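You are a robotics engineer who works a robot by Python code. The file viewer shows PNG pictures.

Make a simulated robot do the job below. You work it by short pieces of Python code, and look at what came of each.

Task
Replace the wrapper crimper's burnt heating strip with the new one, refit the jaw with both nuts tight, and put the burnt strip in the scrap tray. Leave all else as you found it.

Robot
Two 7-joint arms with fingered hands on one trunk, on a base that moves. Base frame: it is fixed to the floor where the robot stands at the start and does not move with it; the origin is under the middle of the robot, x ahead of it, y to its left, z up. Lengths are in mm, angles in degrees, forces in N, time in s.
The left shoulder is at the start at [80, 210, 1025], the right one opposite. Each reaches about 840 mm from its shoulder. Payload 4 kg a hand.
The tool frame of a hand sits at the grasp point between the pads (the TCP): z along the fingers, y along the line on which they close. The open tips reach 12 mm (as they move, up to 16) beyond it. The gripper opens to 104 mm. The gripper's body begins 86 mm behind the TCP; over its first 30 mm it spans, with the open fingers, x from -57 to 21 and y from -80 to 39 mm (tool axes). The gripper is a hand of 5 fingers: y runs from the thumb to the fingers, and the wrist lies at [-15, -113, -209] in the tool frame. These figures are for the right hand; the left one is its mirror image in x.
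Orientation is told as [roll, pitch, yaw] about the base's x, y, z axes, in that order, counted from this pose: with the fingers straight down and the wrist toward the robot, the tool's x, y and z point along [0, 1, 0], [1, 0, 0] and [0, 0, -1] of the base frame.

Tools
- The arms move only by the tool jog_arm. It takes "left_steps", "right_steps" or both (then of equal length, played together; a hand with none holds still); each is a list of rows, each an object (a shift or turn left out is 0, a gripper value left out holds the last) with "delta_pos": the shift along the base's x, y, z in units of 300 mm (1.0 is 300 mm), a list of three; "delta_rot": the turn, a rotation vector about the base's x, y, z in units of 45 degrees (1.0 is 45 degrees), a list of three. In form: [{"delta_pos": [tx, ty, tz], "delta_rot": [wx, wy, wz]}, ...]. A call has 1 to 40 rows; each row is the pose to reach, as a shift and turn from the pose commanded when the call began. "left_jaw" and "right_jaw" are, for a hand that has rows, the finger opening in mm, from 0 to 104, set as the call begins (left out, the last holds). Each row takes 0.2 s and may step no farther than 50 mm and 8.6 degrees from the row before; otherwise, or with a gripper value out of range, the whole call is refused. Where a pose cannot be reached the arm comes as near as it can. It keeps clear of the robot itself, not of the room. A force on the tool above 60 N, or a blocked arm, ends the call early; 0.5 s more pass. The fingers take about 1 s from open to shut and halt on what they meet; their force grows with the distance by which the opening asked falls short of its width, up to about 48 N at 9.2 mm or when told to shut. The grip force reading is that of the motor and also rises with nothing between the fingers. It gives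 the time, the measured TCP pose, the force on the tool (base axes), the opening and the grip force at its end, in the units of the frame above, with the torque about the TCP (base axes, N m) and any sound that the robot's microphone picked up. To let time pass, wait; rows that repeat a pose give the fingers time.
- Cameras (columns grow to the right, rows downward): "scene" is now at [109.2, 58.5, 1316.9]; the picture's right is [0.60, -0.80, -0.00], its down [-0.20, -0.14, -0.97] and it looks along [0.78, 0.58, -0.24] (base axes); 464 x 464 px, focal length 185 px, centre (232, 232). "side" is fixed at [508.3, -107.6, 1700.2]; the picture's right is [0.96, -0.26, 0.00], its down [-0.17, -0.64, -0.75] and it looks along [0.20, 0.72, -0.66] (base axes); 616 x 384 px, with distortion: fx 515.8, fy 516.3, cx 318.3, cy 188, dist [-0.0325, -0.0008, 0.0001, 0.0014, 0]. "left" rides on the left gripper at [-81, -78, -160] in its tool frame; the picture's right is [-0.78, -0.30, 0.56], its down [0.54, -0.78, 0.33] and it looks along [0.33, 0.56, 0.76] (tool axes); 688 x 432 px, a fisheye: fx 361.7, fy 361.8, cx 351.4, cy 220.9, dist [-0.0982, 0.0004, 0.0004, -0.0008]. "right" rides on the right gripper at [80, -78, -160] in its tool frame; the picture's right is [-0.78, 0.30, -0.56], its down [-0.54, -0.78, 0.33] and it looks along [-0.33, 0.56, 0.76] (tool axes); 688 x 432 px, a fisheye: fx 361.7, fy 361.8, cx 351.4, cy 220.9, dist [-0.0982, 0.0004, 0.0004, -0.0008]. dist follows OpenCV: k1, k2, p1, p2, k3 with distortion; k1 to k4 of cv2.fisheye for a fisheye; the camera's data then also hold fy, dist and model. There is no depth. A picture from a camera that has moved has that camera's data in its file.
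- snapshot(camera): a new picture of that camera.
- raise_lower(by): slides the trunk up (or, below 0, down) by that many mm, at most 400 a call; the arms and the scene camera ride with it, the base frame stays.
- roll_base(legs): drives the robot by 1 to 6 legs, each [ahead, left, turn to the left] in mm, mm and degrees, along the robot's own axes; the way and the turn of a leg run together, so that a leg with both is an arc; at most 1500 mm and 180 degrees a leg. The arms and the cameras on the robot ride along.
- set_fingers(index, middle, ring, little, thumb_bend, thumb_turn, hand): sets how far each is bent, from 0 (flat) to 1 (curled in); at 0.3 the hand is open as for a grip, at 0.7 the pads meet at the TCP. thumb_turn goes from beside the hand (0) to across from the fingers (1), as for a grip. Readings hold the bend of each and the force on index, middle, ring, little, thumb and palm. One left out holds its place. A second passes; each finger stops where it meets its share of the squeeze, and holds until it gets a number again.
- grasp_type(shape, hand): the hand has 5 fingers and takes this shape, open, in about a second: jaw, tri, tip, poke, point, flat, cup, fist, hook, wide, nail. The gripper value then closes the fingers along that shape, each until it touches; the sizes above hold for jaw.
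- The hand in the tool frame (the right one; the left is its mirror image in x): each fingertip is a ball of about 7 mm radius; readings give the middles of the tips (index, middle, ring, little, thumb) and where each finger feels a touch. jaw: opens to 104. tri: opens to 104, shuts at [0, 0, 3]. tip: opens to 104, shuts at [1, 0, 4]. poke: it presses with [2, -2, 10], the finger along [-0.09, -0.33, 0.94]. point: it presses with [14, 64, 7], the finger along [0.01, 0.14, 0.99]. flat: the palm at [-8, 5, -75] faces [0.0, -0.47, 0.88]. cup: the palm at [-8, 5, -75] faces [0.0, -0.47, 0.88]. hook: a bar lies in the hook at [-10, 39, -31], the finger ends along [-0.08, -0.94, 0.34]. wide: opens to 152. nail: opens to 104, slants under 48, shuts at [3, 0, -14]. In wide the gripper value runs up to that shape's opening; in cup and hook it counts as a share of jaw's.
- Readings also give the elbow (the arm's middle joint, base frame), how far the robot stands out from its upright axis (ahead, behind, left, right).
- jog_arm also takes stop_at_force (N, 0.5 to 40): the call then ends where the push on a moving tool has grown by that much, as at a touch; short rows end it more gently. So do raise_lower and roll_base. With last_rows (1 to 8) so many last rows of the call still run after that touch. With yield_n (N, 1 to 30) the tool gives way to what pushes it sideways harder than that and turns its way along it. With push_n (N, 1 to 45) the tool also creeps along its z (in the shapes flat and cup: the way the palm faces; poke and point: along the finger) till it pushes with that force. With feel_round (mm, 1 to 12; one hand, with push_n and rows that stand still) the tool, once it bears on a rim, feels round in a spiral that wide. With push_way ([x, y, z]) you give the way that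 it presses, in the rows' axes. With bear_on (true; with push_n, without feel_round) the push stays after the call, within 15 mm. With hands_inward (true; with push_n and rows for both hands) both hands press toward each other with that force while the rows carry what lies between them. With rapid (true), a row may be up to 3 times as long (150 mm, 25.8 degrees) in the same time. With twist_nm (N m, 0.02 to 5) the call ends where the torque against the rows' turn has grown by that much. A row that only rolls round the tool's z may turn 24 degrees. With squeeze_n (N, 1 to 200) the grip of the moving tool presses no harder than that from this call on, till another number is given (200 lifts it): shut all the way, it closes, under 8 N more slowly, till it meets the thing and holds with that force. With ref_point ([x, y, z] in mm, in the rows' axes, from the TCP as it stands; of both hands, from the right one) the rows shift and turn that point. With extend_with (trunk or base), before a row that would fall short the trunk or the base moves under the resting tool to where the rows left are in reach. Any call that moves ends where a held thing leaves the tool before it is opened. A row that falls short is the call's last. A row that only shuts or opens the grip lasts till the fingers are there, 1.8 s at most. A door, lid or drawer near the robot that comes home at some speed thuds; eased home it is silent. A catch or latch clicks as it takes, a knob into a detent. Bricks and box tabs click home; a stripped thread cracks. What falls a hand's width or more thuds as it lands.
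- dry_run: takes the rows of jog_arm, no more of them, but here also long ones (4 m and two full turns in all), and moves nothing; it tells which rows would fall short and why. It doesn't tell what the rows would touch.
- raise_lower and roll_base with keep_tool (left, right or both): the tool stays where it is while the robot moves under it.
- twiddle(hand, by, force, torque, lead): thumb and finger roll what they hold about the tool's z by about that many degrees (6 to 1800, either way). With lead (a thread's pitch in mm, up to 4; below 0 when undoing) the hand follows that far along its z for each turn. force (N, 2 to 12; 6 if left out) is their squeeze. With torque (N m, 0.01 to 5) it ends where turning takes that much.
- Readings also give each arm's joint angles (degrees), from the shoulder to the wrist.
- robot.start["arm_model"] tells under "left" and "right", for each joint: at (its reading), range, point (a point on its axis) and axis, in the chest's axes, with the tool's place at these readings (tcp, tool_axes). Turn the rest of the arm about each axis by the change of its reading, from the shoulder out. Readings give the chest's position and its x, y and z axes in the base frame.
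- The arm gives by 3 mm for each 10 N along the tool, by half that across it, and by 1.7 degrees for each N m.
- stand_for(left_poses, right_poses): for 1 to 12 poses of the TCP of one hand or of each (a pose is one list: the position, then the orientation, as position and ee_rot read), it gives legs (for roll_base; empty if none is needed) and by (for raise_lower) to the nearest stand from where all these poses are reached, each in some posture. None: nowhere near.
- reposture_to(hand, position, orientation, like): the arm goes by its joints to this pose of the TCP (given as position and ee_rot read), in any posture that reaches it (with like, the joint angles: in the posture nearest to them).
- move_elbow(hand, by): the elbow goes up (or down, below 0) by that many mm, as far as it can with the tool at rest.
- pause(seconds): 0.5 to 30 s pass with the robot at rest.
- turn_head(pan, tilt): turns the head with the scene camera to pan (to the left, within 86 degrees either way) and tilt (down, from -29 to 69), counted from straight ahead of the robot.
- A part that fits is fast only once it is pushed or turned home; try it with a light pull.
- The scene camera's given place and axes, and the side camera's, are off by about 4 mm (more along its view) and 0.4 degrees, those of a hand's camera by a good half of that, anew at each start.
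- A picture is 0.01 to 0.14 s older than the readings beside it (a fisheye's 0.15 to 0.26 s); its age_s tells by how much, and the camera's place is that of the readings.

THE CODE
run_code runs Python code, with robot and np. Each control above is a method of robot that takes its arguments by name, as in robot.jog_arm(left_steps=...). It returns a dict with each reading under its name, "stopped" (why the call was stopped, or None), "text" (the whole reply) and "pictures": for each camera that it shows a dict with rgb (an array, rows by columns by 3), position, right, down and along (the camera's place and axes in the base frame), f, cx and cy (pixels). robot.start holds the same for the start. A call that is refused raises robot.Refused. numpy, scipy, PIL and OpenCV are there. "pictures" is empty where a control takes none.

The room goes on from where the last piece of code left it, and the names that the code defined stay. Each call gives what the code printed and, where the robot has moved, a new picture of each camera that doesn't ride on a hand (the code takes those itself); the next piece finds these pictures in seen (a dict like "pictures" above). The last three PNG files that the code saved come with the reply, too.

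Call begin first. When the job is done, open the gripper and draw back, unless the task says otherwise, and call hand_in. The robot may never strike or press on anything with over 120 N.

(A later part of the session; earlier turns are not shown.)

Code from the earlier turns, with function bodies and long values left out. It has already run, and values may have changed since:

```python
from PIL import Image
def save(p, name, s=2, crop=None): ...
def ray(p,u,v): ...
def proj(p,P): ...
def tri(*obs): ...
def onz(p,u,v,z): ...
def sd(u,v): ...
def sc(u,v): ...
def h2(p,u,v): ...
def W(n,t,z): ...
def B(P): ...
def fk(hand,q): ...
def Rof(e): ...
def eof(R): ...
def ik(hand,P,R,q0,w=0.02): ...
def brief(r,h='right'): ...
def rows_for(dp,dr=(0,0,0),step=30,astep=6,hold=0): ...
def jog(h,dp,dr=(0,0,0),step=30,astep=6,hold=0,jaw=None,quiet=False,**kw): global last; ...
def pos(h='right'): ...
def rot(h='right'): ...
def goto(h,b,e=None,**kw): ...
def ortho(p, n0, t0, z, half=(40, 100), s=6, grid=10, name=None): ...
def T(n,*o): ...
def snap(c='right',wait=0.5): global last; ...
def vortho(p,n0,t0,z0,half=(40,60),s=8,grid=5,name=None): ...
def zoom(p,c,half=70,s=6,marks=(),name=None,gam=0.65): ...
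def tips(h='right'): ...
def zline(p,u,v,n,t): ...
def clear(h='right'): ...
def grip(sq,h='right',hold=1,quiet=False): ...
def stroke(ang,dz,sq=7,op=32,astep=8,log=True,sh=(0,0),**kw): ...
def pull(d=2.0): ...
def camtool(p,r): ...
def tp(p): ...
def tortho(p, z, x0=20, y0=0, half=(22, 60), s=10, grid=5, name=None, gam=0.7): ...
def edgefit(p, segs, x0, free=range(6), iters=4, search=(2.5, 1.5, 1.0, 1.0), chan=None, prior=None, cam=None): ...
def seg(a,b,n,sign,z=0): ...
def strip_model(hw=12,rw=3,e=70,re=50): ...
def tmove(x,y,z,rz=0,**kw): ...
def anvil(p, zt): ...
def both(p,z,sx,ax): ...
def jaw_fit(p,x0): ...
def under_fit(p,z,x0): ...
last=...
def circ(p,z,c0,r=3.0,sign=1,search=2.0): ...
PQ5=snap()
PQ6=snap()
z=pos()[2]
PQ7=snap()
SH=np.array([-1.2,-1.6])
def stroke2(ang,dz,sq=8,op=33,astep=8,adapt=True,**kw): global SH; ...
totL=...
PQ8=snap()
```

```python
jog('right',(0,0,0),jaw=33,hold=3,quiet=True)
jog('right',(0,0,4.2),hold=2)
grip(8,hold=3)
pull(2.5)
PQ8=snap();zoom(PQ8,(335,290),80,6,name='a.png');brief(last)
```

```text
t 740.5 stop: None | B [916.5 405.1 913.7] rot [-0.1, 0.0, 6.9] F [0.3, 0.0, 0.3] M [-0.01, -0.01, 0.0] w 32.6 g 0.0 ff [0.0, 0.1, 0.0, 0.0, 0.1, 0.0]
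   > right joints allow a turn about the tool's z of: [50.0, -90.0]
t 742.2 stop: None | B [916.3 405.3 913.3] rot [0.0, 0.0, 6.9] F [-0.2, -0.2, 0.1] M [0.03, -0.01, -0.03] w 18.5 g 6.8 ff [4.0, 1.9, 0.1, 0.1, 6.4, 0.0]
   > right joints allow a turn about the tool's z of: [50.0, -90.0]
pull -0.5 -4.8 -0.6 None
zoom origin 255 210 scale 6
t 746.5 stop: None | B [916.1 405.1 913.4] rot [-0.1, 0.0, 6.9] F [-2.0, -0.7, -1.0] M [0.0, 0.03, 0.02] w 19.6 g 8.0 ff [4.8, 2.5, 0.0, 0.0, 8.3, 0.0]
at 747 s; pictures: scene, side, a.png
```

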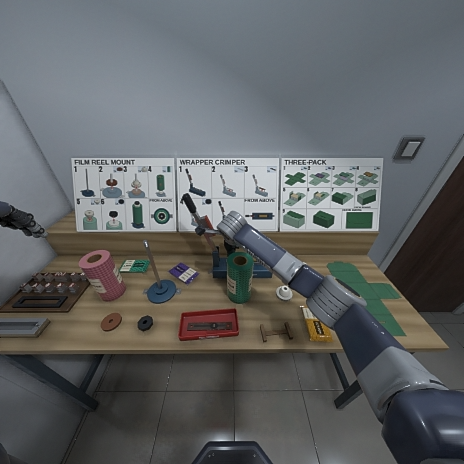

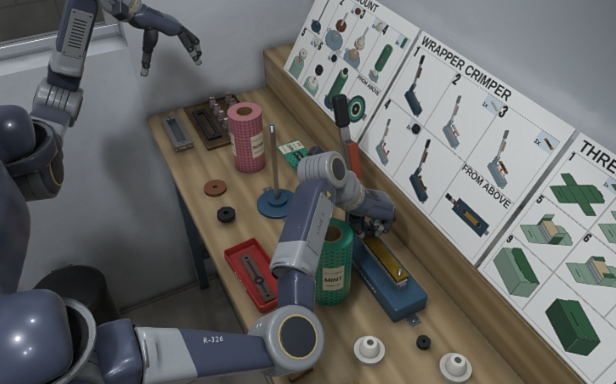

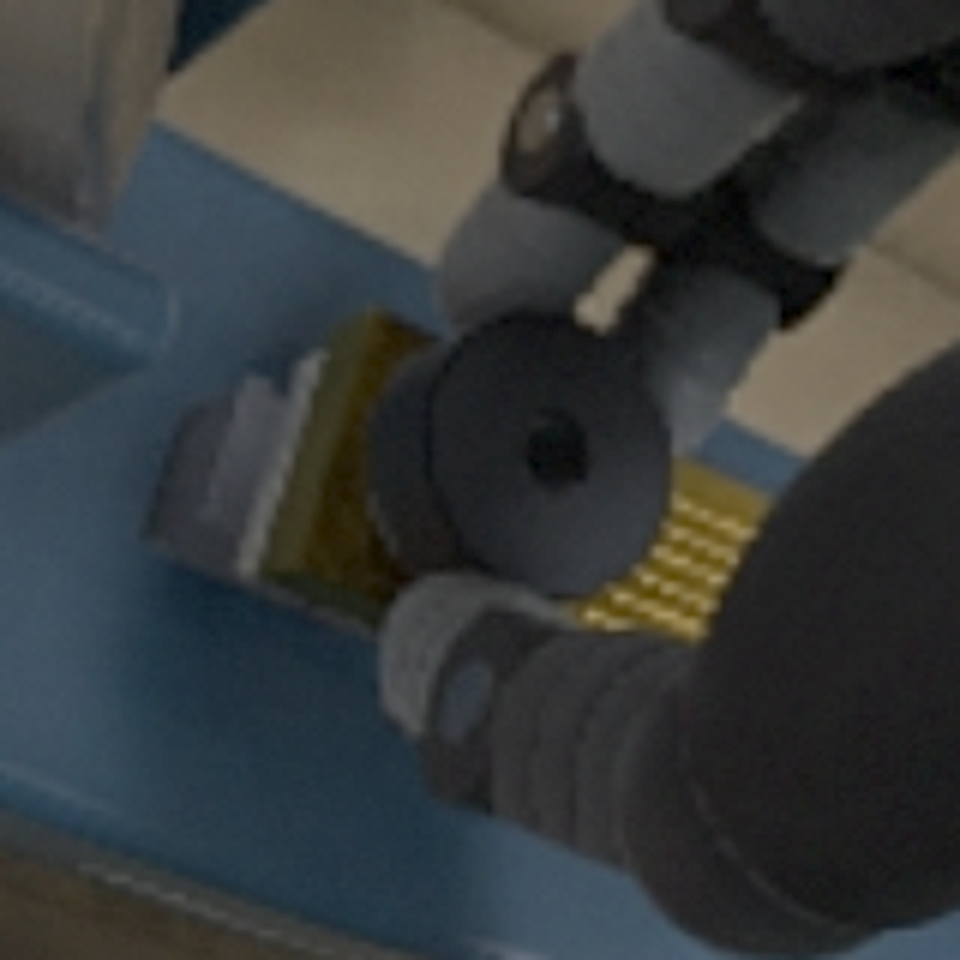

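```python
for i in range(30):
    r=stroke2(-60,-0.08);totL+=60
    if r is None or r['stopped'] or r['right_moment'][2]>0.085: break
print(totL);clear()
PQ9=snap();zoom(PQ9,(335,290),80,6,name='a.png');brief(last)
```

```text
755 None [918.  405.5 915.5] 6.9 F0 [ 1.2 -0.3  0.7] F [ 2.6  1.1 -0.5] Mz 0.02 w 19.1 [4.9, 2.9] 5.0 SH [-1.96 -1.78] []
763 None [918.2 404.8 913.3] 6.8 F0 [-0.3 -0.4  0.5] F [ 1.3 -0.4 -0.1] Mz 0.02 w 20.6 [4.4, 2.1] 4.3 SH [-1.75 -1.57] []
771 None [918.2 404.3 913.7] 6.6 F0 [ 0.8  1.  -0.3] F [3.2 3.6 0.2] Mz -0.01 w 17.7 [7.2, 3.4] 6.8 SH [-1.51 -1.57] []
780 None [917.9 405.  915. ] 7.0 F0 [ 0.2  1.4 -0.3] F [0.6 0.2 0.4] Mz 0.02 w 18.1 [3.1, 2.6] 4.8 SH [-1.15 -1.22] []
788 None [917.1 404.9 914. ] 6.7 F0 [-0.7 -0.4 -1.1] F [-1.9 -0.2 -0.1] Mz 0.06 w 18.0 [4.0, 2.5] 8.5 SH [-1.09 -1.4 ] []
796 None [916.9 404.3 913.1] 7.0 F0 [ 0.   0.7 -0.5] F [ 0.3 -0.4  0.4] Mz 0.01 w 19.3 [4.7, 2.4] 6.7 SH [-1.27 -1.37] []
805 None [917.1 404.3 914. ] 6.8 F0 [-0.4  0.2 -0.1] F [-1.1 -1.1  0.6] Mz 0.02 w 15.9 [4.9, 3.4] 8.6 SH [-1.23 -1.53] []
814 None [917.9 405.5 912.4] 6.8 F0 [ 1.9 -0.   2.2] F [0.4 0.8 0.1] Mz 0.03 w 20.8 [4.3, 3.8] 7.5 SH [-1.33 -1.73] []
822 None [918.5 404.3 912.3] 7.2 F0 [ 0.6  0.7 -0.8] F [ 2.2 -2.   0. ] Mz 0.0 w 20.5 [3.3, 2.5] 3.9 SH [-1.56 -1.61] []
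831 None [917.6 404.2 913.2] 6.6 F0 [-0.6  1.8 -0.6] F [1.8 1.1 0.5] Mz 0.03 w 17.6 [5.8, 3.8] 5.7 SH [-1.32 -2.02] []
839 None [917.  404.4 912.2] 6.7 F0 [ 0.3 -1.1  0.6] F [-1.2  0.3  0.2] Mz 0.04 w 20.2 [4.4, 2.2] 6.9 SH [-0.96 -2.12] []
848 None [918.1 405.5 913.1] 6.7 F0 [1.1 0.2 0.6] F [ 0.3 -3.1  0.8] Mz 0.0 w 18.0 [4.3, 2.5] 5.9 SH [-1.18 -1.91] []
856 None [919.  405.  911.6] 6.7 F0 [1.7 1.1 0. ] F [ 2.9 -0.3  0. ] Mz 0.05 w 14.8 [7.6, 4.0] 7.3 SH [-1.3 -2.4] []
865 None [919.2 404.7 912.7] 6.8 F0 [-1.3  1.1  0.2] F [2.2 1.3 0.7] Mz 0.03 w 17.8 [5.1, 2.5] 4.8 SH [-1.12 -2.61] []
874 None [917.8 406.2 912.4] 6.6 F0 [-1.   1.5  1.1] F [0.2 1.7 0.5] Mz -0.01 w 17.8 [3.4, 2.2] 4.6 SH [-0.6  -2.58] []
881 None [919.1 404.9 912.9] 6.7 F0 [2.2 0.1 1. ] F [0.4 0.2 0. ] Mz 0.01 w 19.3 [3.6, 2.9] 5.6 SH [-0.42 -2.56] []
890 None [919.5 404.  912.2] 7.0 F0 [0.3 1.2 0.8] F [ 0.3 -2.3  1. ] Mz 0.02 w 19.3 [3.5, 2.3] 4.8 SH [-0.69 -2.54] []
899 None [918.5 404.8 911.9] 6.9 F0 [-0.4  1.7  0.9] F [ 1.4 -1.1  0.5] Mz 0.03 w 17.1 [5.8, 3.4] 7.9 SH [-0.69 -3.07] []
907 None [919.1 404.2 912.7] 6.7 F0 [0.5 2.8 1.2] F [3.6 2.5 0.3] Mz 0.04 w 18.1 [6.2, 3.7] 6.3 SH [-0.42 -3.49] []
915 None [919.8 405.  913. ] 6.8 F0 [0.7 0.3 0.9] F [ 0.1  2.9 -1.1] Mz 0.0 w 17.7 [6.1, 2.9] 7.6 SH [ 0.01 -3.51] []
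923 None [918.7 404.9 911.7] 6.8 F0 [0.9 0.5 1. ] F [1.  1.6 0. ] Mz 0.11 w 15.3 [7.3, 3.7] 7.9 SH [-0.08 -3.12] []
1500
elbow [ 632.   150.5 1107.3] wrist [ 804.4  399.4 1120.4] roll clearance of axis 131 q [4.0, 81.4, -81.0, 56.6, 46.0, -72.7, 61.3] chest z 1152.5
zoom origin 255 210 scale 6
t 924.1 stop: None | B [918.7 404.9 911.7] rot [0.2, -0.1, 6.9] F [-0.2, 0.5, 0.2] M [0.02, 0.0, 0.05] w 15.3 g 8.2 ff [7.3, 3.7, 0.0, 0.0, 8.1, 0.1]
at 924 s; pictures: scene, side, a.png
```

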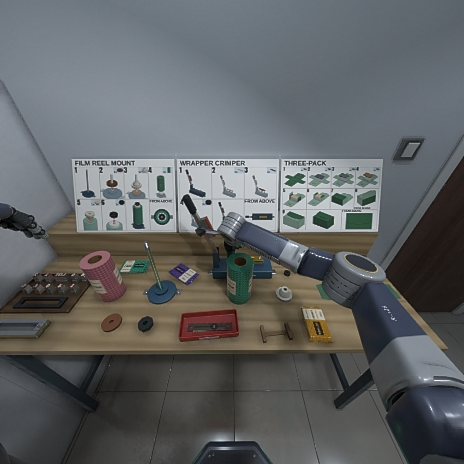

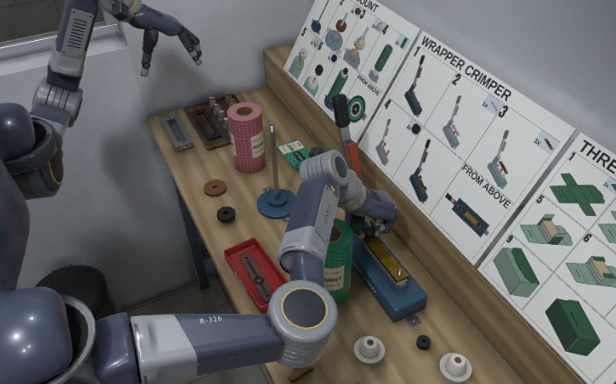

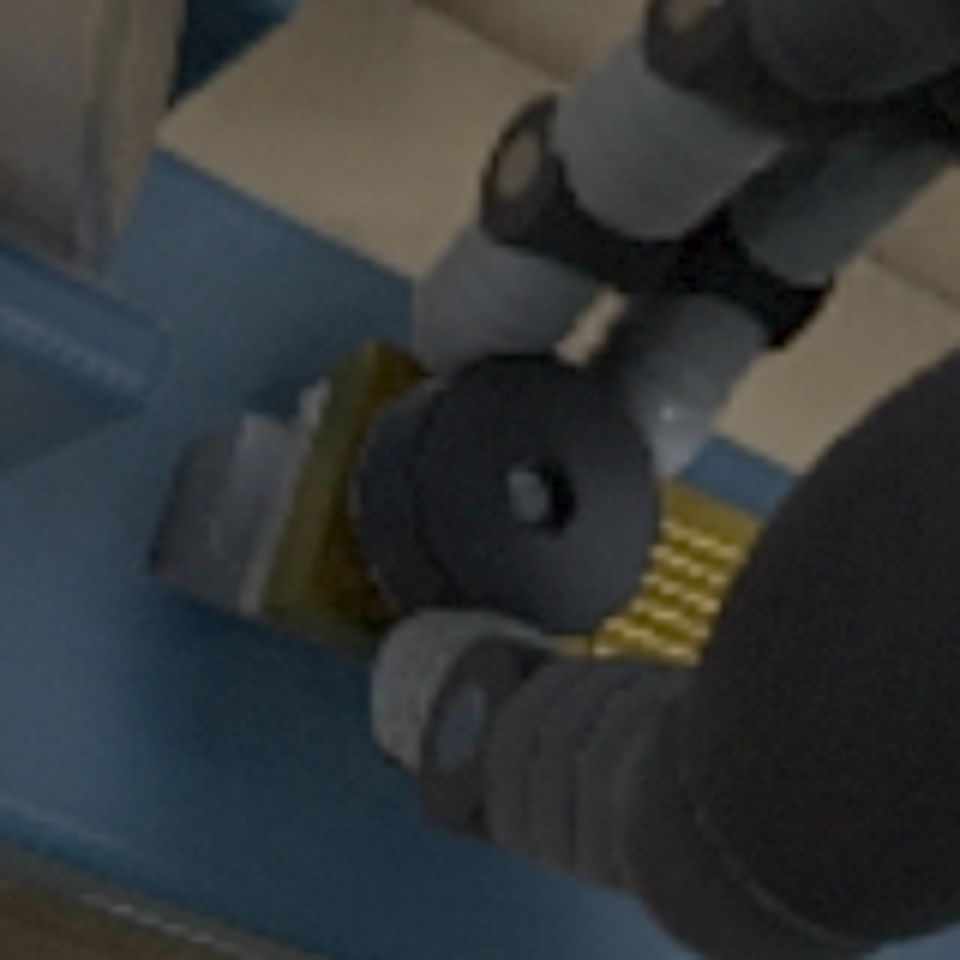

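```python
def meanM(n=2):
    global last
    v=[]
    for i in range(n):
        last=robot.pause(seconds=0.5);v.append(last['right_moment'][2])
    return np.mean(v)
def tighten(total,sq,lim,step=6,sh=(0,0)):
    grip(sq,hold=4,quiet=True);print('grip',last['right_gripper_width'],last['right_finger forces'],B(last['right_force']))
    a=0
    while a<total:
        r=jog('right',W(sh[0]*step/60,sh[1]*step/60,0),(0,0,-step),astep=3,hold=3,quiet=True);a+=step
        m=r['right_moment'][2]
        print(a,r['stopped'],r['right_ee_rot'][2],'Mz',m,'F',B(r['right_force']),r['right_gripper_width'],r['right_finger forces'],[l for l in r['text'].split('\n') if 'heard' in l])
        if m>lim or r['stopped']: break
    return a
jog('right',(0,0,0),jaw=34,hold=3,quiet=True)
goto('right',(917.8,405.2,911.5),(0,0,50),astep=8,hold=2)
PQ10=snap();tortho(PQ10,-1.5,x0=0,half=(25,25),s=10,gam=0.5,name='a.png')
aL=tighten(54,14,0.25,sh=(-1.2,-1.0))
PQ11=snap();tortho(PQ11,-1.5,x0=0,half=(25,25),s=10,gam=0.5,name='b.png');
```

```text
t 927.9 stop: None | B [918.  405.6 912. ] rot [0.1, 0.0, 62.3] F [0.2, -0.2, 0.1] M [0.02, 0.02, -0.01] w 32.7 g 0.0 ff [0.0, 0.0, 0.1, 0.0, 0.0, 0.1]
   > right joints allow a turn about the tool's z of: [110.0, -30.0]
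grip 15.4 [8.1, 6.6, 0.0, 0.1, 14.4, 0.0] [-0.7 -1.5 -0.5]
6 None 56.3 Mz 0.06 F [-1.6 -0.6  0.2] 15.8 [6.6, 3.4, 0.1, 0.0, 11.1, 0.0] []
12 None 50.4 Mz 0.06 F [ 1.  -1.1 -0.4] 15.8 [9.0, 6.2, 0.0, 0.0, 14.6, 0.1] []
18 None 44.6 Mz 0.08 F [ 0.1 -3.5  0.6] 16.0 [9.0, 5.8, 0.1, 0.0, 15.7, 0.0] []
24 None 38.4 Mz 0.11 F [-0.4 -2.6 -1.1] 15.2 [9.2, 5.5, 0.0, 0.0, 15.7, 0.1] []
30 None 32.1 Mz 0.11 F [ 0.2 -3.3  0.2] 15.2 [9.2, 5.5, 0.0, 0.1, 15.8, 0.1] []
36 None 26.4 Mz 0.12 F [-0.9 -2.4  0.1] 15.1 [9.2, 5.4, 0.1, 0.0, 16.1, 0.0] []
42 None 20.3 Mz 0.15 F [-1.4 -2.7 -0.4] 15.1 [9.4, 5.8, 0.1, 0.0, 15.9, 0.0] []
48 None 14.6 Mz 0.15 F [-1.4 -3.7 -0.3] 15.1 [9.2, 5.8, 0.0, 0.1, 16.4, 0.1] []
54 None 8.5 Mz 0.14 F [-1.2 -2.6  0.6] 15.5 [10.3, 4.9, 0.1, 0.0, 16.6, 0.0] []
at 941 s; pictures: scene, side, a.png, b.png
```

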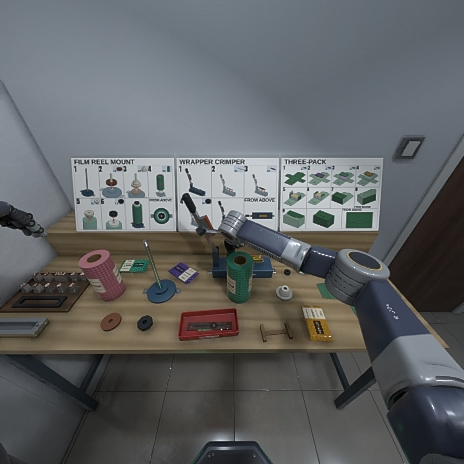

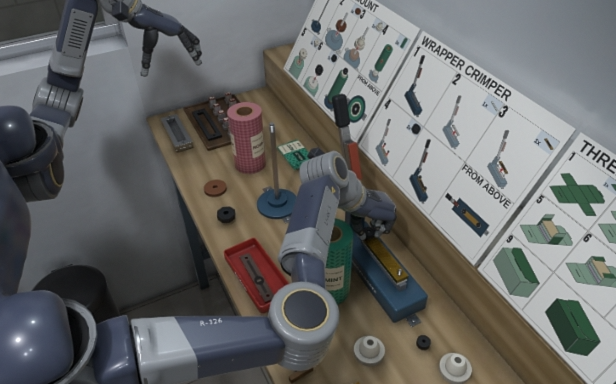

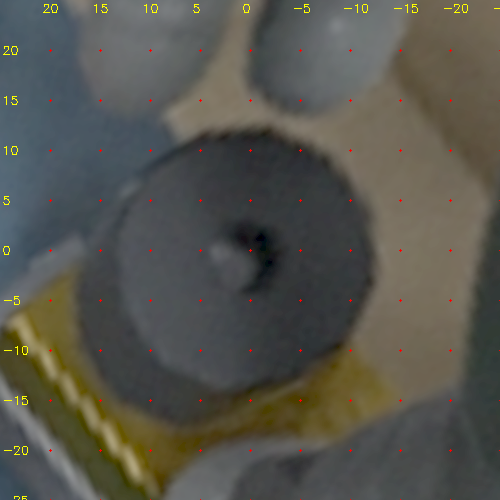

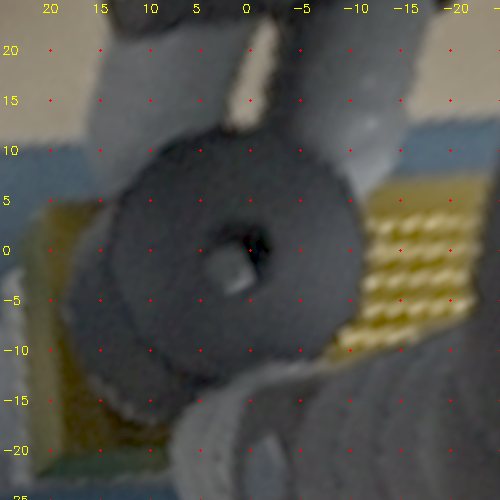

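```python
jog('right',(0,0,0),jaw=34,hold=3,quiet=True)
jog('right',W(1.0,1.0,0),(0,0,54),astep=8,hold=1,quiet=True)
aL2=tighten(54,20,0.26,sh=(-1.2,-1.6))
PQ11=snap();tortho(PQ11,-1.5,x0=0,half=(25,25),s=10,gam=0.5,name='b.png');
```

```text
grip 15.2 [11.6, 7.2, 0.0, 0.1, 18.1, 0.0] [-1.1  1.1 -1.2]
6 None 56.3 Mz 0.06 F [-1.8  3.1 -0.2] 14.8 [13.6, 8.8, 0.0, 0.1, 19.1, 0.0] []
12 None 50.6 Mz 0.16 F [-3.1  3.4  0.3] 14.7 [14.3, 9.6, 0.0, 0.1, 20.4, 0.1] []
18 None 44.6 Mz 0.13 F [-1.9  3.2 -0.2] 14.5 [14.4, 8.6, 0.0, 0.1, 20.0, 0.0] []
24 None 38.3 Mz 0.19 F [-0.4  2.8  0.5] 14.6 [14.5, 8.2, 0.0, 0.0, 19.5, 0.0] []
30 None 32.4 Mz 0.2 F [-0.6  3.5  0.5] 14.6 [14.4, 8.5, 0.0, 0.0, 19.5, 0.0] []
36 None 26.5 Mz 0.2 F [0.1 3.3 0.3] 14.6 [14.7, 8.4, 0.0, 0.1, 19.7, 0.1] []
42 None 20.5 Mz 0.23 F [ 0.6  4.1 -0.3] 14.7 [16.5, 8.5, 0.0, 0.0, 19.7, 0.0] []
48 None 14.7 Mz 0.24 F [ 0.6  3.9 -0.3] 14.7 [16.6, 8.3, 0.1, 0.0, 19.9, 0.1] []
54 None 8.4 Mz 0.22 F [-0.4  3.1  0.3] 14.7 [15.6, 9.2, 0.1, 0.1, 20.8, 0.1] []
at 957 s; pictures: scene, side, b.png
```

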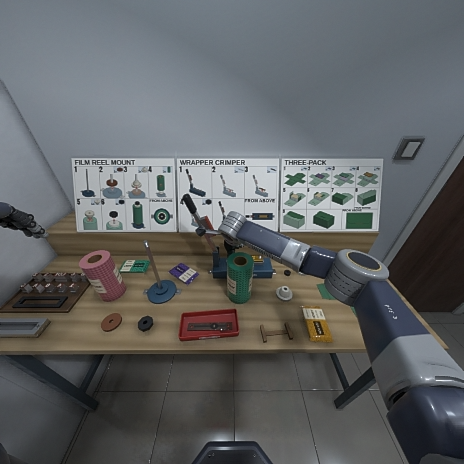

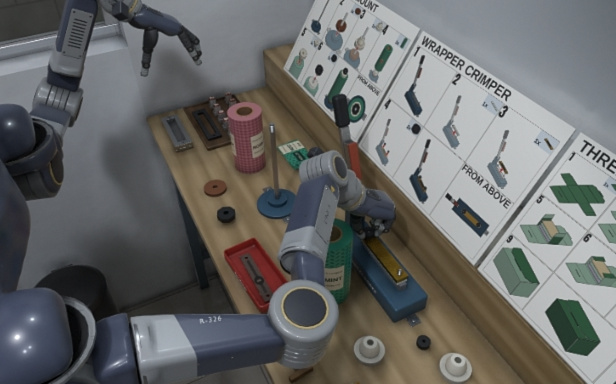

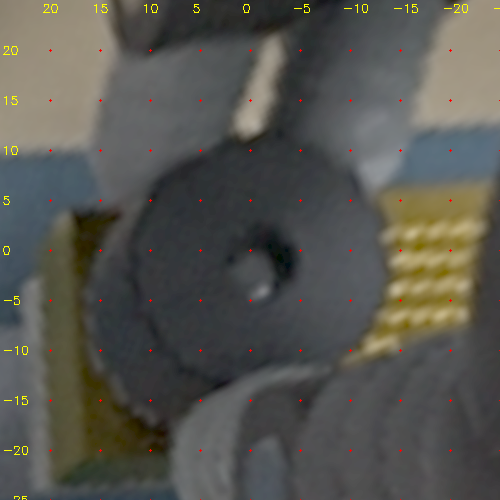

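```python
jog('right',(0,0,0),jaw=34,hold=3,quiet=True)
jog('right',W(1.0,1.6,0),(0,0,45),astep=8,hold=1,quiet=True)
aL3=tighten(42,24,0.265,sh=(-1.2,-1.2))
jog('right',(0,0,0),jaw=38,hold=3,quiet=True)
jog('right',(0,0,30),step=10,stop_at_force=4)
goto('right',(916,330,960),(0,0,0),quiet=True)
PQ12=snap();save(PQ12,'a.png',2)
goto('right',(905,200,950),(0,0,0),quiet=True)
goto('right',(900.5,171,880),(0,0,0),quiet=True)
goto('right',(900.5,171,852),(0,0,0),step=10,hold=2)
PR0=snap();brief(last);save(PR0,'b.png',2)
tortho(PR0,pos()[2]-837,x0=0,half=(25,25),s=12,gam=0.5,name='c.png');
```

```text
grip 16.9 [14.6, 10.9, 0.0, 0.0, 20.8, 0.0] [0.9 1.7 0. ]
6 None 47.6 Mz 0.06 F [-0.1  3.5  0.8] 16.5 [14.5, 13.0, 0.0, 0.0, 21.6, 0.0] []
12 None 41.3 Mz 0.09 F [0.5 4.6 0.4] 15.6 [16.1, 13.5, 0.0, 0.0, 20.3, 0.1] []
18 None 35.6 Mz 0.24 F [2.5 4.4 1.1] 15.5 [17.1, 13.2, 0.1, 0.0, 21.5, 0.1] []
24 None 29.6 Mz 0.26 F [2.8 3.7 0.5] 15.7 [18.0, 12.6, 0.1, 0.0, 21.8, 0.0] []
30 None 23.8 Mz 0.3 F [ 2.5  1.8 -0.5] 15.6 [17.6, 12.3, 0.0, 0.0, 22.5, 0.1] []
t 971.6 stop: None | B [916.9 404.7 941.6] rot [-0.1, -0.1, 23.3] F [-0.5, 0.1, 0.2] M [-0.01, -0.04, 0.01] w 39.3 g 0.0 ff [0.0, 0.0, 0.1, 0.0, 0.0, 0.0]
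   > right joints allow a turn about the tool's z of: [70.0, -70.0]
t 977.6 stop: None | B [900.1 171.4 853.4] rot [-0.1, 0.0, 11.9] F [0.5, -0.1, -0.6] M [-0.03, 0.01, 0.01] w 39.3 g 0.0 ff [0.1, 0.1, 0.1, 0.0, 0.0, 0.0]
   > right joints allow a turn about the tool's z of: [110.0, -90.0]
t 978.1 stop: None | B [900.1 171.4 853.5] rot [0.0, 0.0, 11.9] F [0.2, -0.3, -0.1] M [0.01, 0.04, 0.01] w 39.3 g 0.0 ff [0.0, 0.0, 0.1, 0.1, 0.1, 0.0]
at 978 s; pictures: scene, side, a.png, b.png, c.png
```

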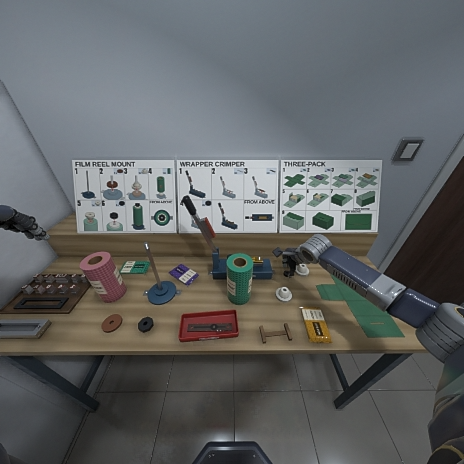

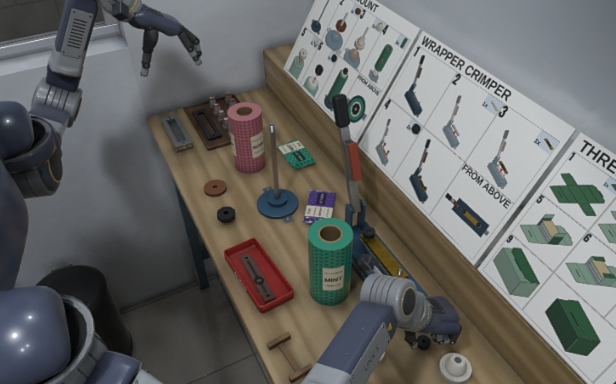

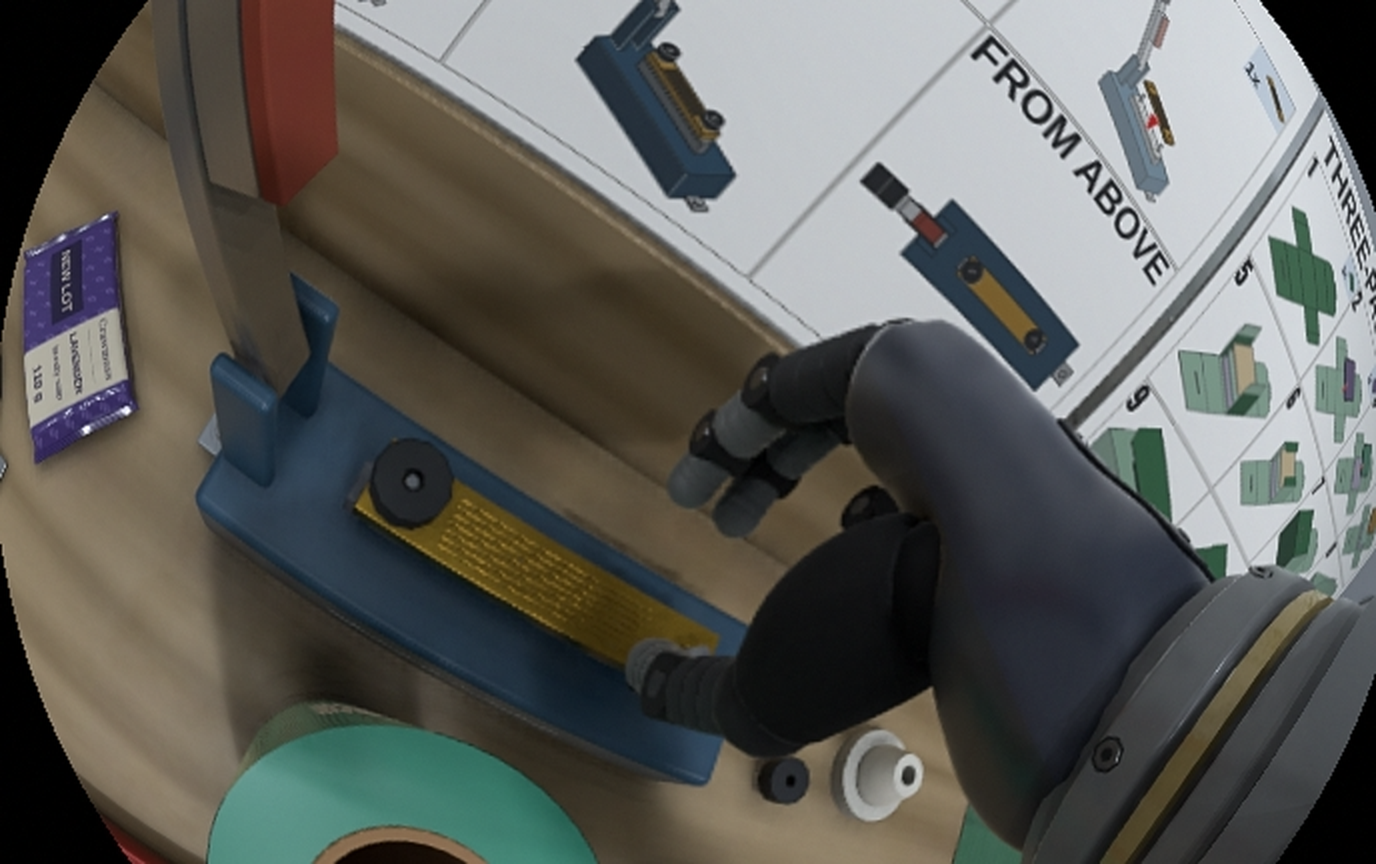

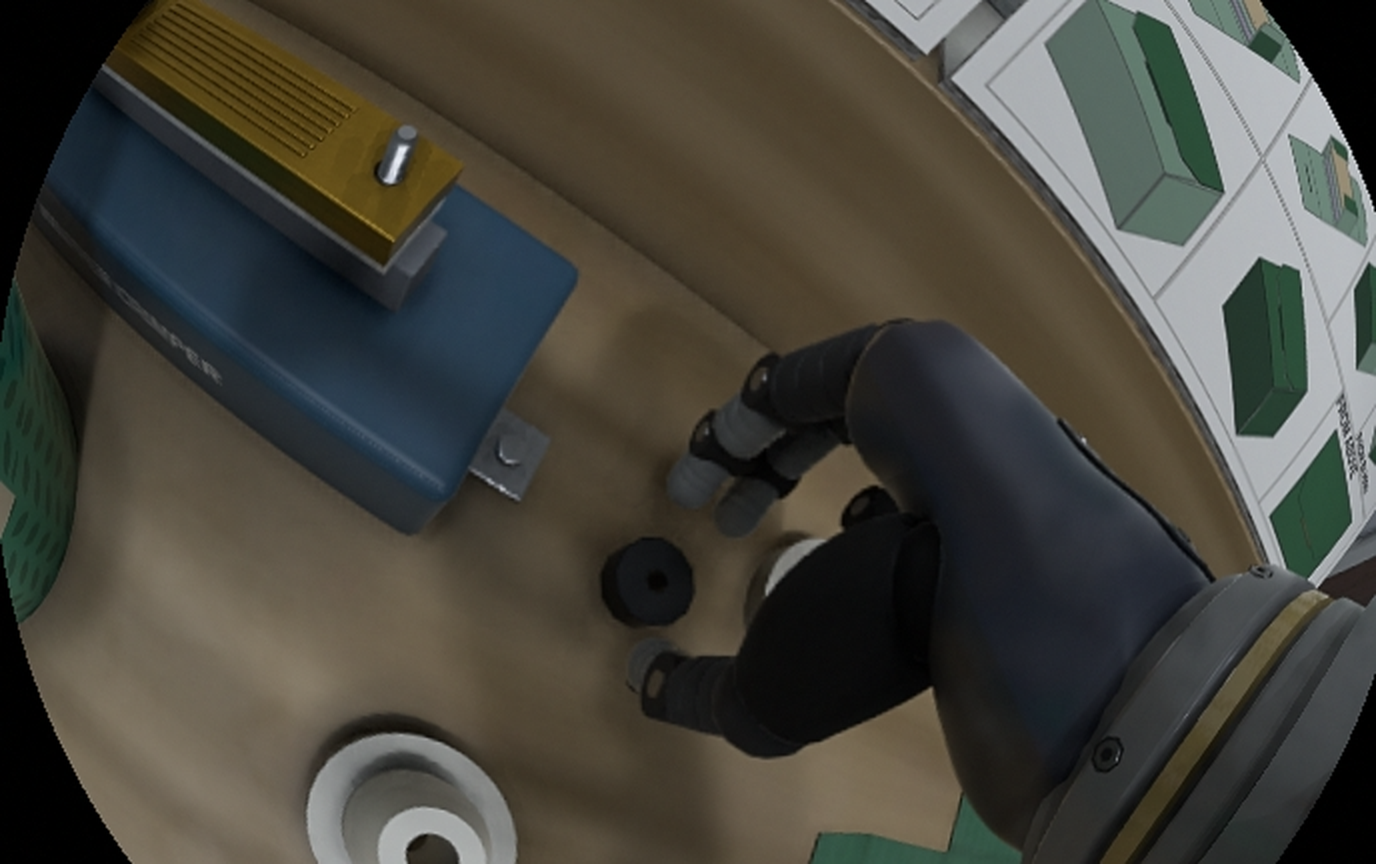

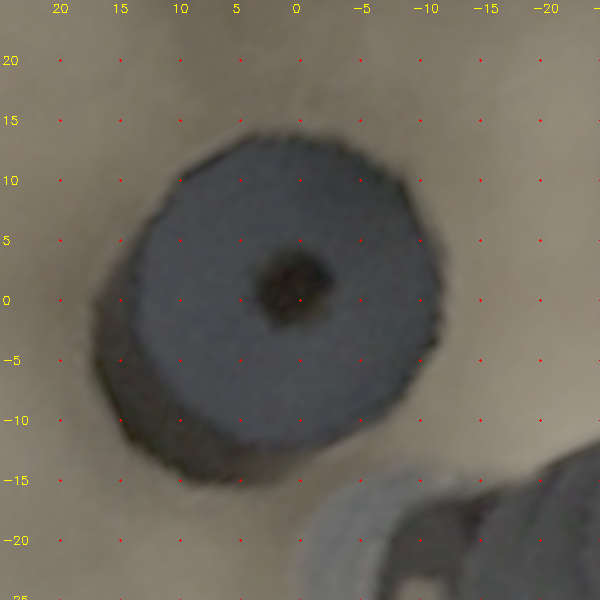

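```python
tmove(0.3,1.4,18,step=3,stop_at_force=2.5)
grip(9,hold=5);print(last['right_fingertips'])
PR1=snap();brief(last);zq=pos()[2]
jog('right',(0,0,20),step=5)
PR2=snap();brief(last)
Image.fromarray(np.hstack([tortho(p,zq-837,x0=0,half=(22,22),s=10,gam=0.5) for p in (PR1,PR2)])).save('a.png')
if last['right_gripper_width']>14:
    goto('right',(908,200,948),(0,0,0),step=25,quiet=True)
    goto('right',(917,288.7,948),(0,0,0),step=20,hold=2)
    PR3=snap();brief(last);z=pos()[2];clear()
    Image.fromarray(np.hstack([tortho(PR3,zz,x0=0,half=(25,22),s=10,gam=0.5) for zz in (zq-837,z-912,z-897.5)])).save('b.png')
```

```text
t 980.0 stop: None | B [900.3 172.2 835.7] rot [-0.1, 0.0, 11.9] F [1.4, -0.2, -0.6] M [-0.06, 0.0, 0.01] w 39.3 g 0.0 ff [0.1, 0.0, 0.0, 0.0, 0.0, 0.0]
   > right joints allow a turn about the tool's z of: [100.0, -80.0]
t 982.0 stop: None | B [900.3 172.1 835.8] rot [0.0, 0.0, 11.9] F [0.0, -0.6, 0.5] M [0.02, 0.02, 0.03] w 19.6 g 9.3 ff [4.4, 4.5, 0.0, 0.0, 8.4, 0.0]
   > right joints allow a turn about the tool's z of: [100.0, -80.0]
[[9.2, 16.7, 3.8], [-7.7, 14.7, 4.3], [-25.1, -6.9, -63.5], [-36.6, -6.8, -68.0], [0.1, -18.0, 3.0]]
t 982.5 stop: None | B [900.3 172.2 835.7] rot [0.0, 0.0, 11.9] F [0.7, -0.1, 0.9] M [0.0, 0.02, 0.0] w 19.6 g 8.7 ff [4.0, 4.7, 0.0, 0.0, 8.1, 0.1]
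t 983.8 stop: None | B [901.5 171.2 853.5] rot [0.0, 0.0, 11.9] F [-0.4, -0.4, 0.0] M [0.03, 0.0, 0.01] w 19.6 g 9.2 ff [4.1, 4.7, 0.0, 0.0, 8.1, 0.0]
   > right joints allow a turn about the tool's z of: [110.0, -90.0]
t 984.3 stop: None | B [901.4 170.8 853.9] rot [0.0, 0.0, 11.9] F [0.4, -0.6, -0.6] M [0.01, -0.02, 0.03] w 19.6 g 9.2 ff [4.1, 4.7, 0.0, 0.1, 8.1, 0.0]
t 987.1 stop: None | B [917.8 286.8 949.6] rot [-0.1, 0.0, 11.8] F [0.7, -0.4, 0.0] M [-0.01, 0.04, -0.01] w 18.3 g 9.1 ff [3.3, 4.5, 0.0, 0.1, 8.0, 0.1]
   > right joints allow a turn about the tool's z of: [80.0, -90.0]
t 987.6 stop: None | B [917.8 287.  949.4] rot [-0.1, 0.0, 11.9] F [-0.3, 0.1, -0.4] M [-0.03, 0.0, -0.02] w 18.3 g 9.4 ff [3.3, 4.6, 0.1, 0.0, 8.0, 0.1]
elbow [ 602.1   52.5 1114.6] wrist [ 804.8  272.6 1158.4] roll clearance of axis 181 q [24.0, 83.5, -79.1, 69.3, 53.6, -71.3, 46.8] chest z 1152.3
at 988 s; pictures: scene, side, a.png, b.png
```

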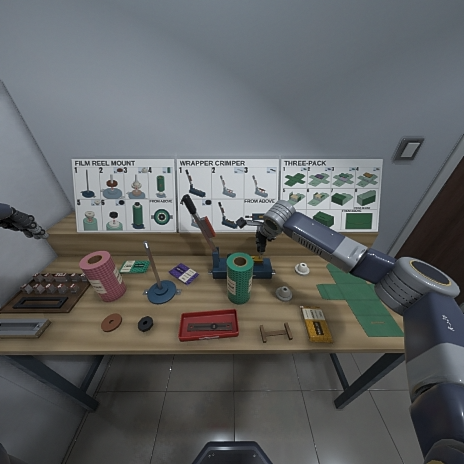

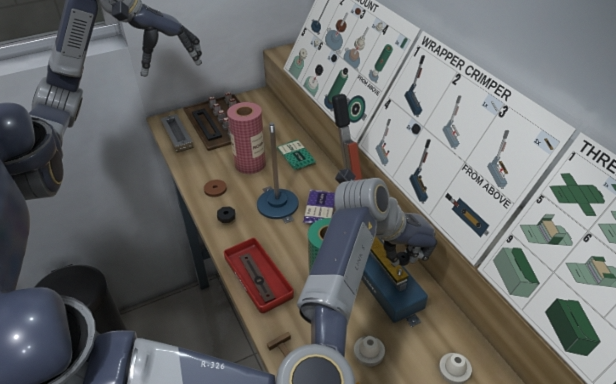

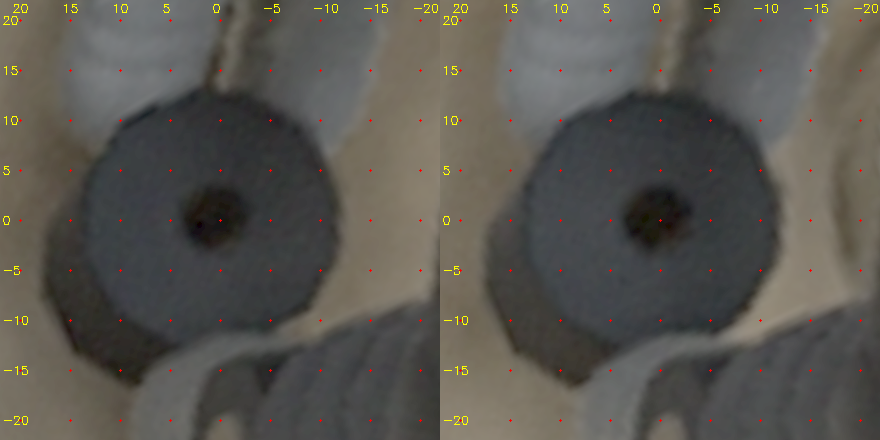

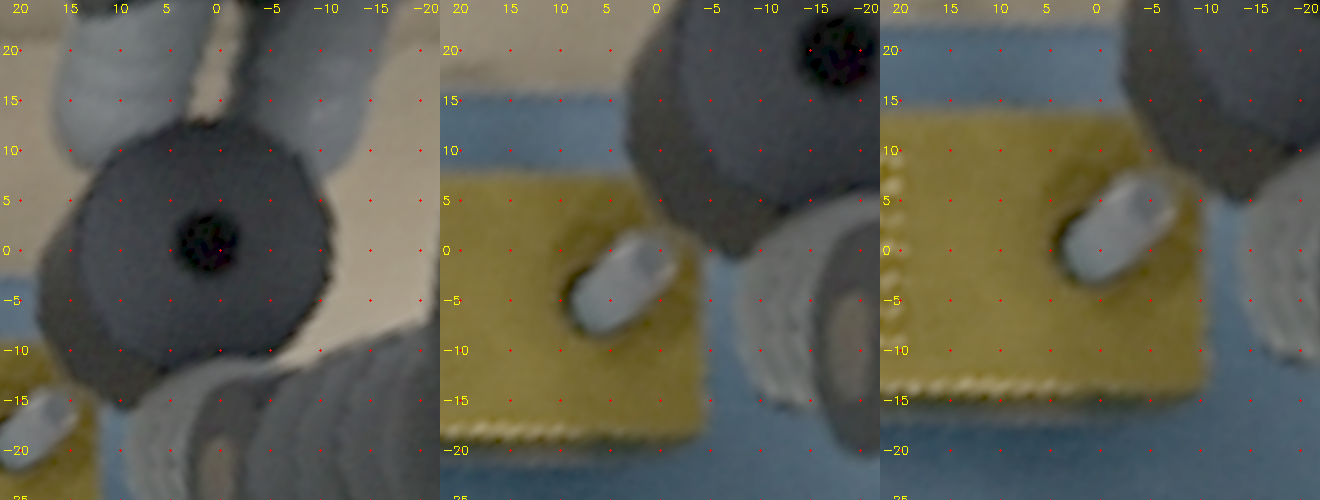

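```python
tmove(-0.5,-1.1,18,step=4,hold=2)
PR4=snap();z=pos()[2]
Image.fromarray(np.hstack([tortho(PR4,zz,x0=0,half=(25,22),s=10,gam=0.5) for zz in (-1.3,z-897.5)])).save('a.png')
tmove(0,0,17,step=1.2,stop_at_force=2.5)
PR5=snap();brief(last);z=pos()[2]
Image.fromarray(np.hstack([tortho(PR5,zz,x0=0,half=(25,22),s=10,gam=0.5) for zz in (-1.3,z-897.5)])).save('b.png')
```

```text
t 989.1 stop: None | B [916.9 286.4 929.7] rot [-0.1, 0.0, 11.9] F [-0.5, -0.4, -0.2] M [-0.01, -0.02, 0.03] w 19.5 g 9.5 ff [3.0, 4.3, 0.0, 0.0, 8.2, 0.0]
   > right joints allow a turn about the tool's z of: [90.0, -90.0]
t 993.1 stop: stopped in row 15 (right hand): the force on the tool changed by as much as was asked; the commanded pose now lies on the row's line, as far along as the tool got | B [917.8 287.6 917. ] rot [-0.1, 0.0, 11.9] F [-0.6, 1.3, 0.8] M [0.0, -0.02, -0.03] w 20.2 g 9.1 ff [4.1, 4.5, 0.0, 0.1, 8.3, 0.0]
   > right joints allow a turn about the tool's z of: [90.0, -90.0]
   > stopped in row 15 (right hand): the force on the tool changed by as much as was asked; the commanded pose now lies on the row's line, as far along as the tool got
t 993.6 stop: None | B [917.8 287.5 916.8] rot [-0.1, -0.1, 11.9] F [-0.5, 2.0, 1.3] M [-0.01, -0.04, 0.01] w 20.0 g 9.2 ff [4.4, 4.2, 0.0, 0.0, 8.2, 0.0]
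at 994 s; pictures: scene, side, a.png, b.png
```

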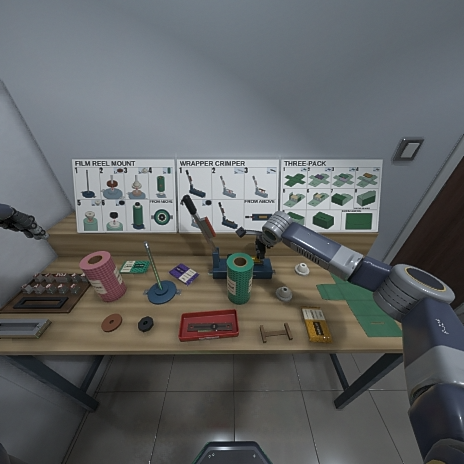

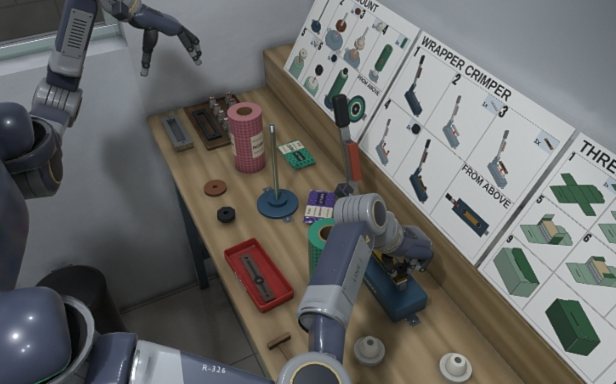

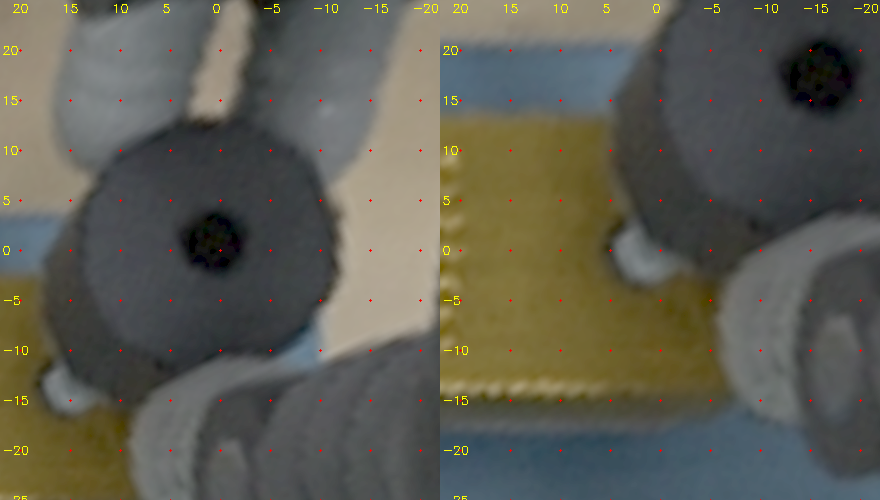

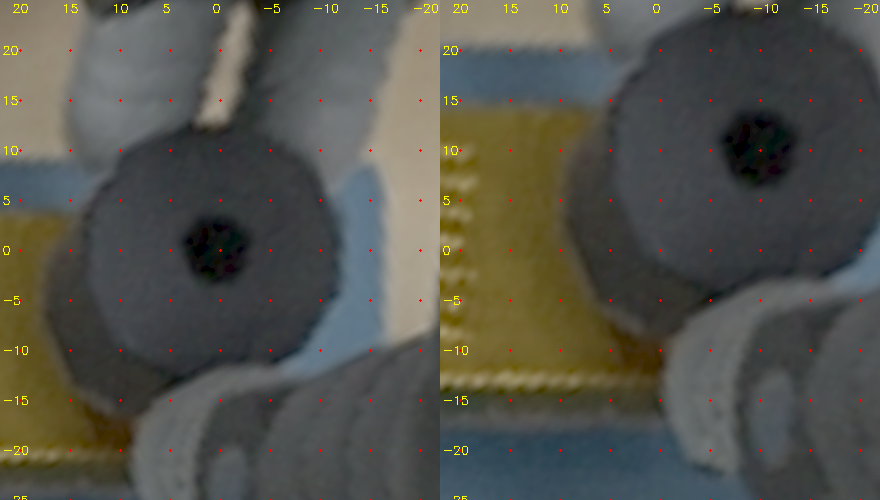

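```python
jog('right',W(0,0.7,0),hold=2,quiet=True)
jog('right',(0,0,0),(0,0,-20),astep=4,hold=2,push_n=3)
SH=np.array([0.0,-0.8]);totR=20
for i in range(2):
    r=stroke2(-80,0,push_n=2.5,adapt=False);totR+=80
    if r is None or r['stopped']: break
jog('right',(0,0,0),jaw=33,hold=3,quiet=True);brief(last)
jog('right',(0,0,914.5-pos()[2]),hold=2)
grip(8,hold=3)
pull(2.5)
PR6=snap();tortho(PR6,-2.5,x0=0,half=(25,25),s=10,gam=0.5,name='a.png');brief(last);clear()
```

```text
t 995.8 stop: None | B [917.6 287.9 916.5] rot [0.4, -0.1, -7.9] F [0.3, 1.4, 2.1] M [-0.01, -0.01, 0.05] w 19.8 g 8.8 ff [4.2, 4.7, 0.0, 0.0, 8.8, 0.0]
   > right joints allow a turn about the tool's z of: [70.0, -110.0]
1005 None [915.4 288.  913.4] -8.2 F0 [ 0.3  0.  -0.2] F [-3.3 -0.   3.3] Mz -0.02 w 21.1 [3.4, 1.7] 8.4 SH [ 0.  -0.8] []
1014 None [916.5 287.9 910.9] -8.2 F0 [-0.3  1.1  0. ] F [-4.4  0.8  3.3] Mz 0.03 w 20.0 [4.3, 1.6] 8.9 SH [ 0.  -0.8] []
t 1015.7 stop: None | B [918.5 288.6 909.7] rot [0.0, 0.0, -8.1] F [0.1, -0.2, -0.3] M [0.03, -0.01, 0.01] w 32.1 g 0.0 ff [0.0, 0.0, 0.0, 0.0, 0.1, 0.0]
   > right joints allow a turn about the tool's z of: [60.0, -110.0]
t 1016.4 stop: None | B [917.8 287.6 913.8] rot [0.1, 0.0, -8.1] F [-0.4, 0.2, 0.5] M [0.02, -0.03, -0.01] w 32.1 g 0.1 ff [0.0, 0.0, 0.1, 0.0, 0.0, 0.0]
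   > right joints allow a turn about the tool's z of: [60.0, -110.0]
t 1018.1 stop: None | B [917.8 287.6 913.5] rot [0.0, 0.0, -8.1] F [1.3, 0.3, -0.4] M [-0.01, -0.02, -0.01] w 18.9 g 6.0 ff [3.3, 2.9, 0.0, 0.0, 5.6, 0.0]
   > right joints allow a turn about the tool's z of: [60.0, -110.0]
pull 0.1 -3.8 0.0 None
t 1022.4 stop: None | B [917.3 288.4 913.4] rot [0.0, 0.0, -8.1] F [-1.2, 0.3, 0.0] M [0.0, 0.04, -0.04] w 18.7 g 7.8 ff [4.1, 3.9, 0.1, 0.0, 7.8, 0.0]
elbow [ 611.2   86.8 1076.2] wrist [ 806.   313.1 1122.4] roll clearance of axis 137 q [17.3, 76.2, -74.3, 66.0, 37.2, -82.2, 65.6] chest z 1152.8
at 1022 s; pictures: scene, side, a.png
```

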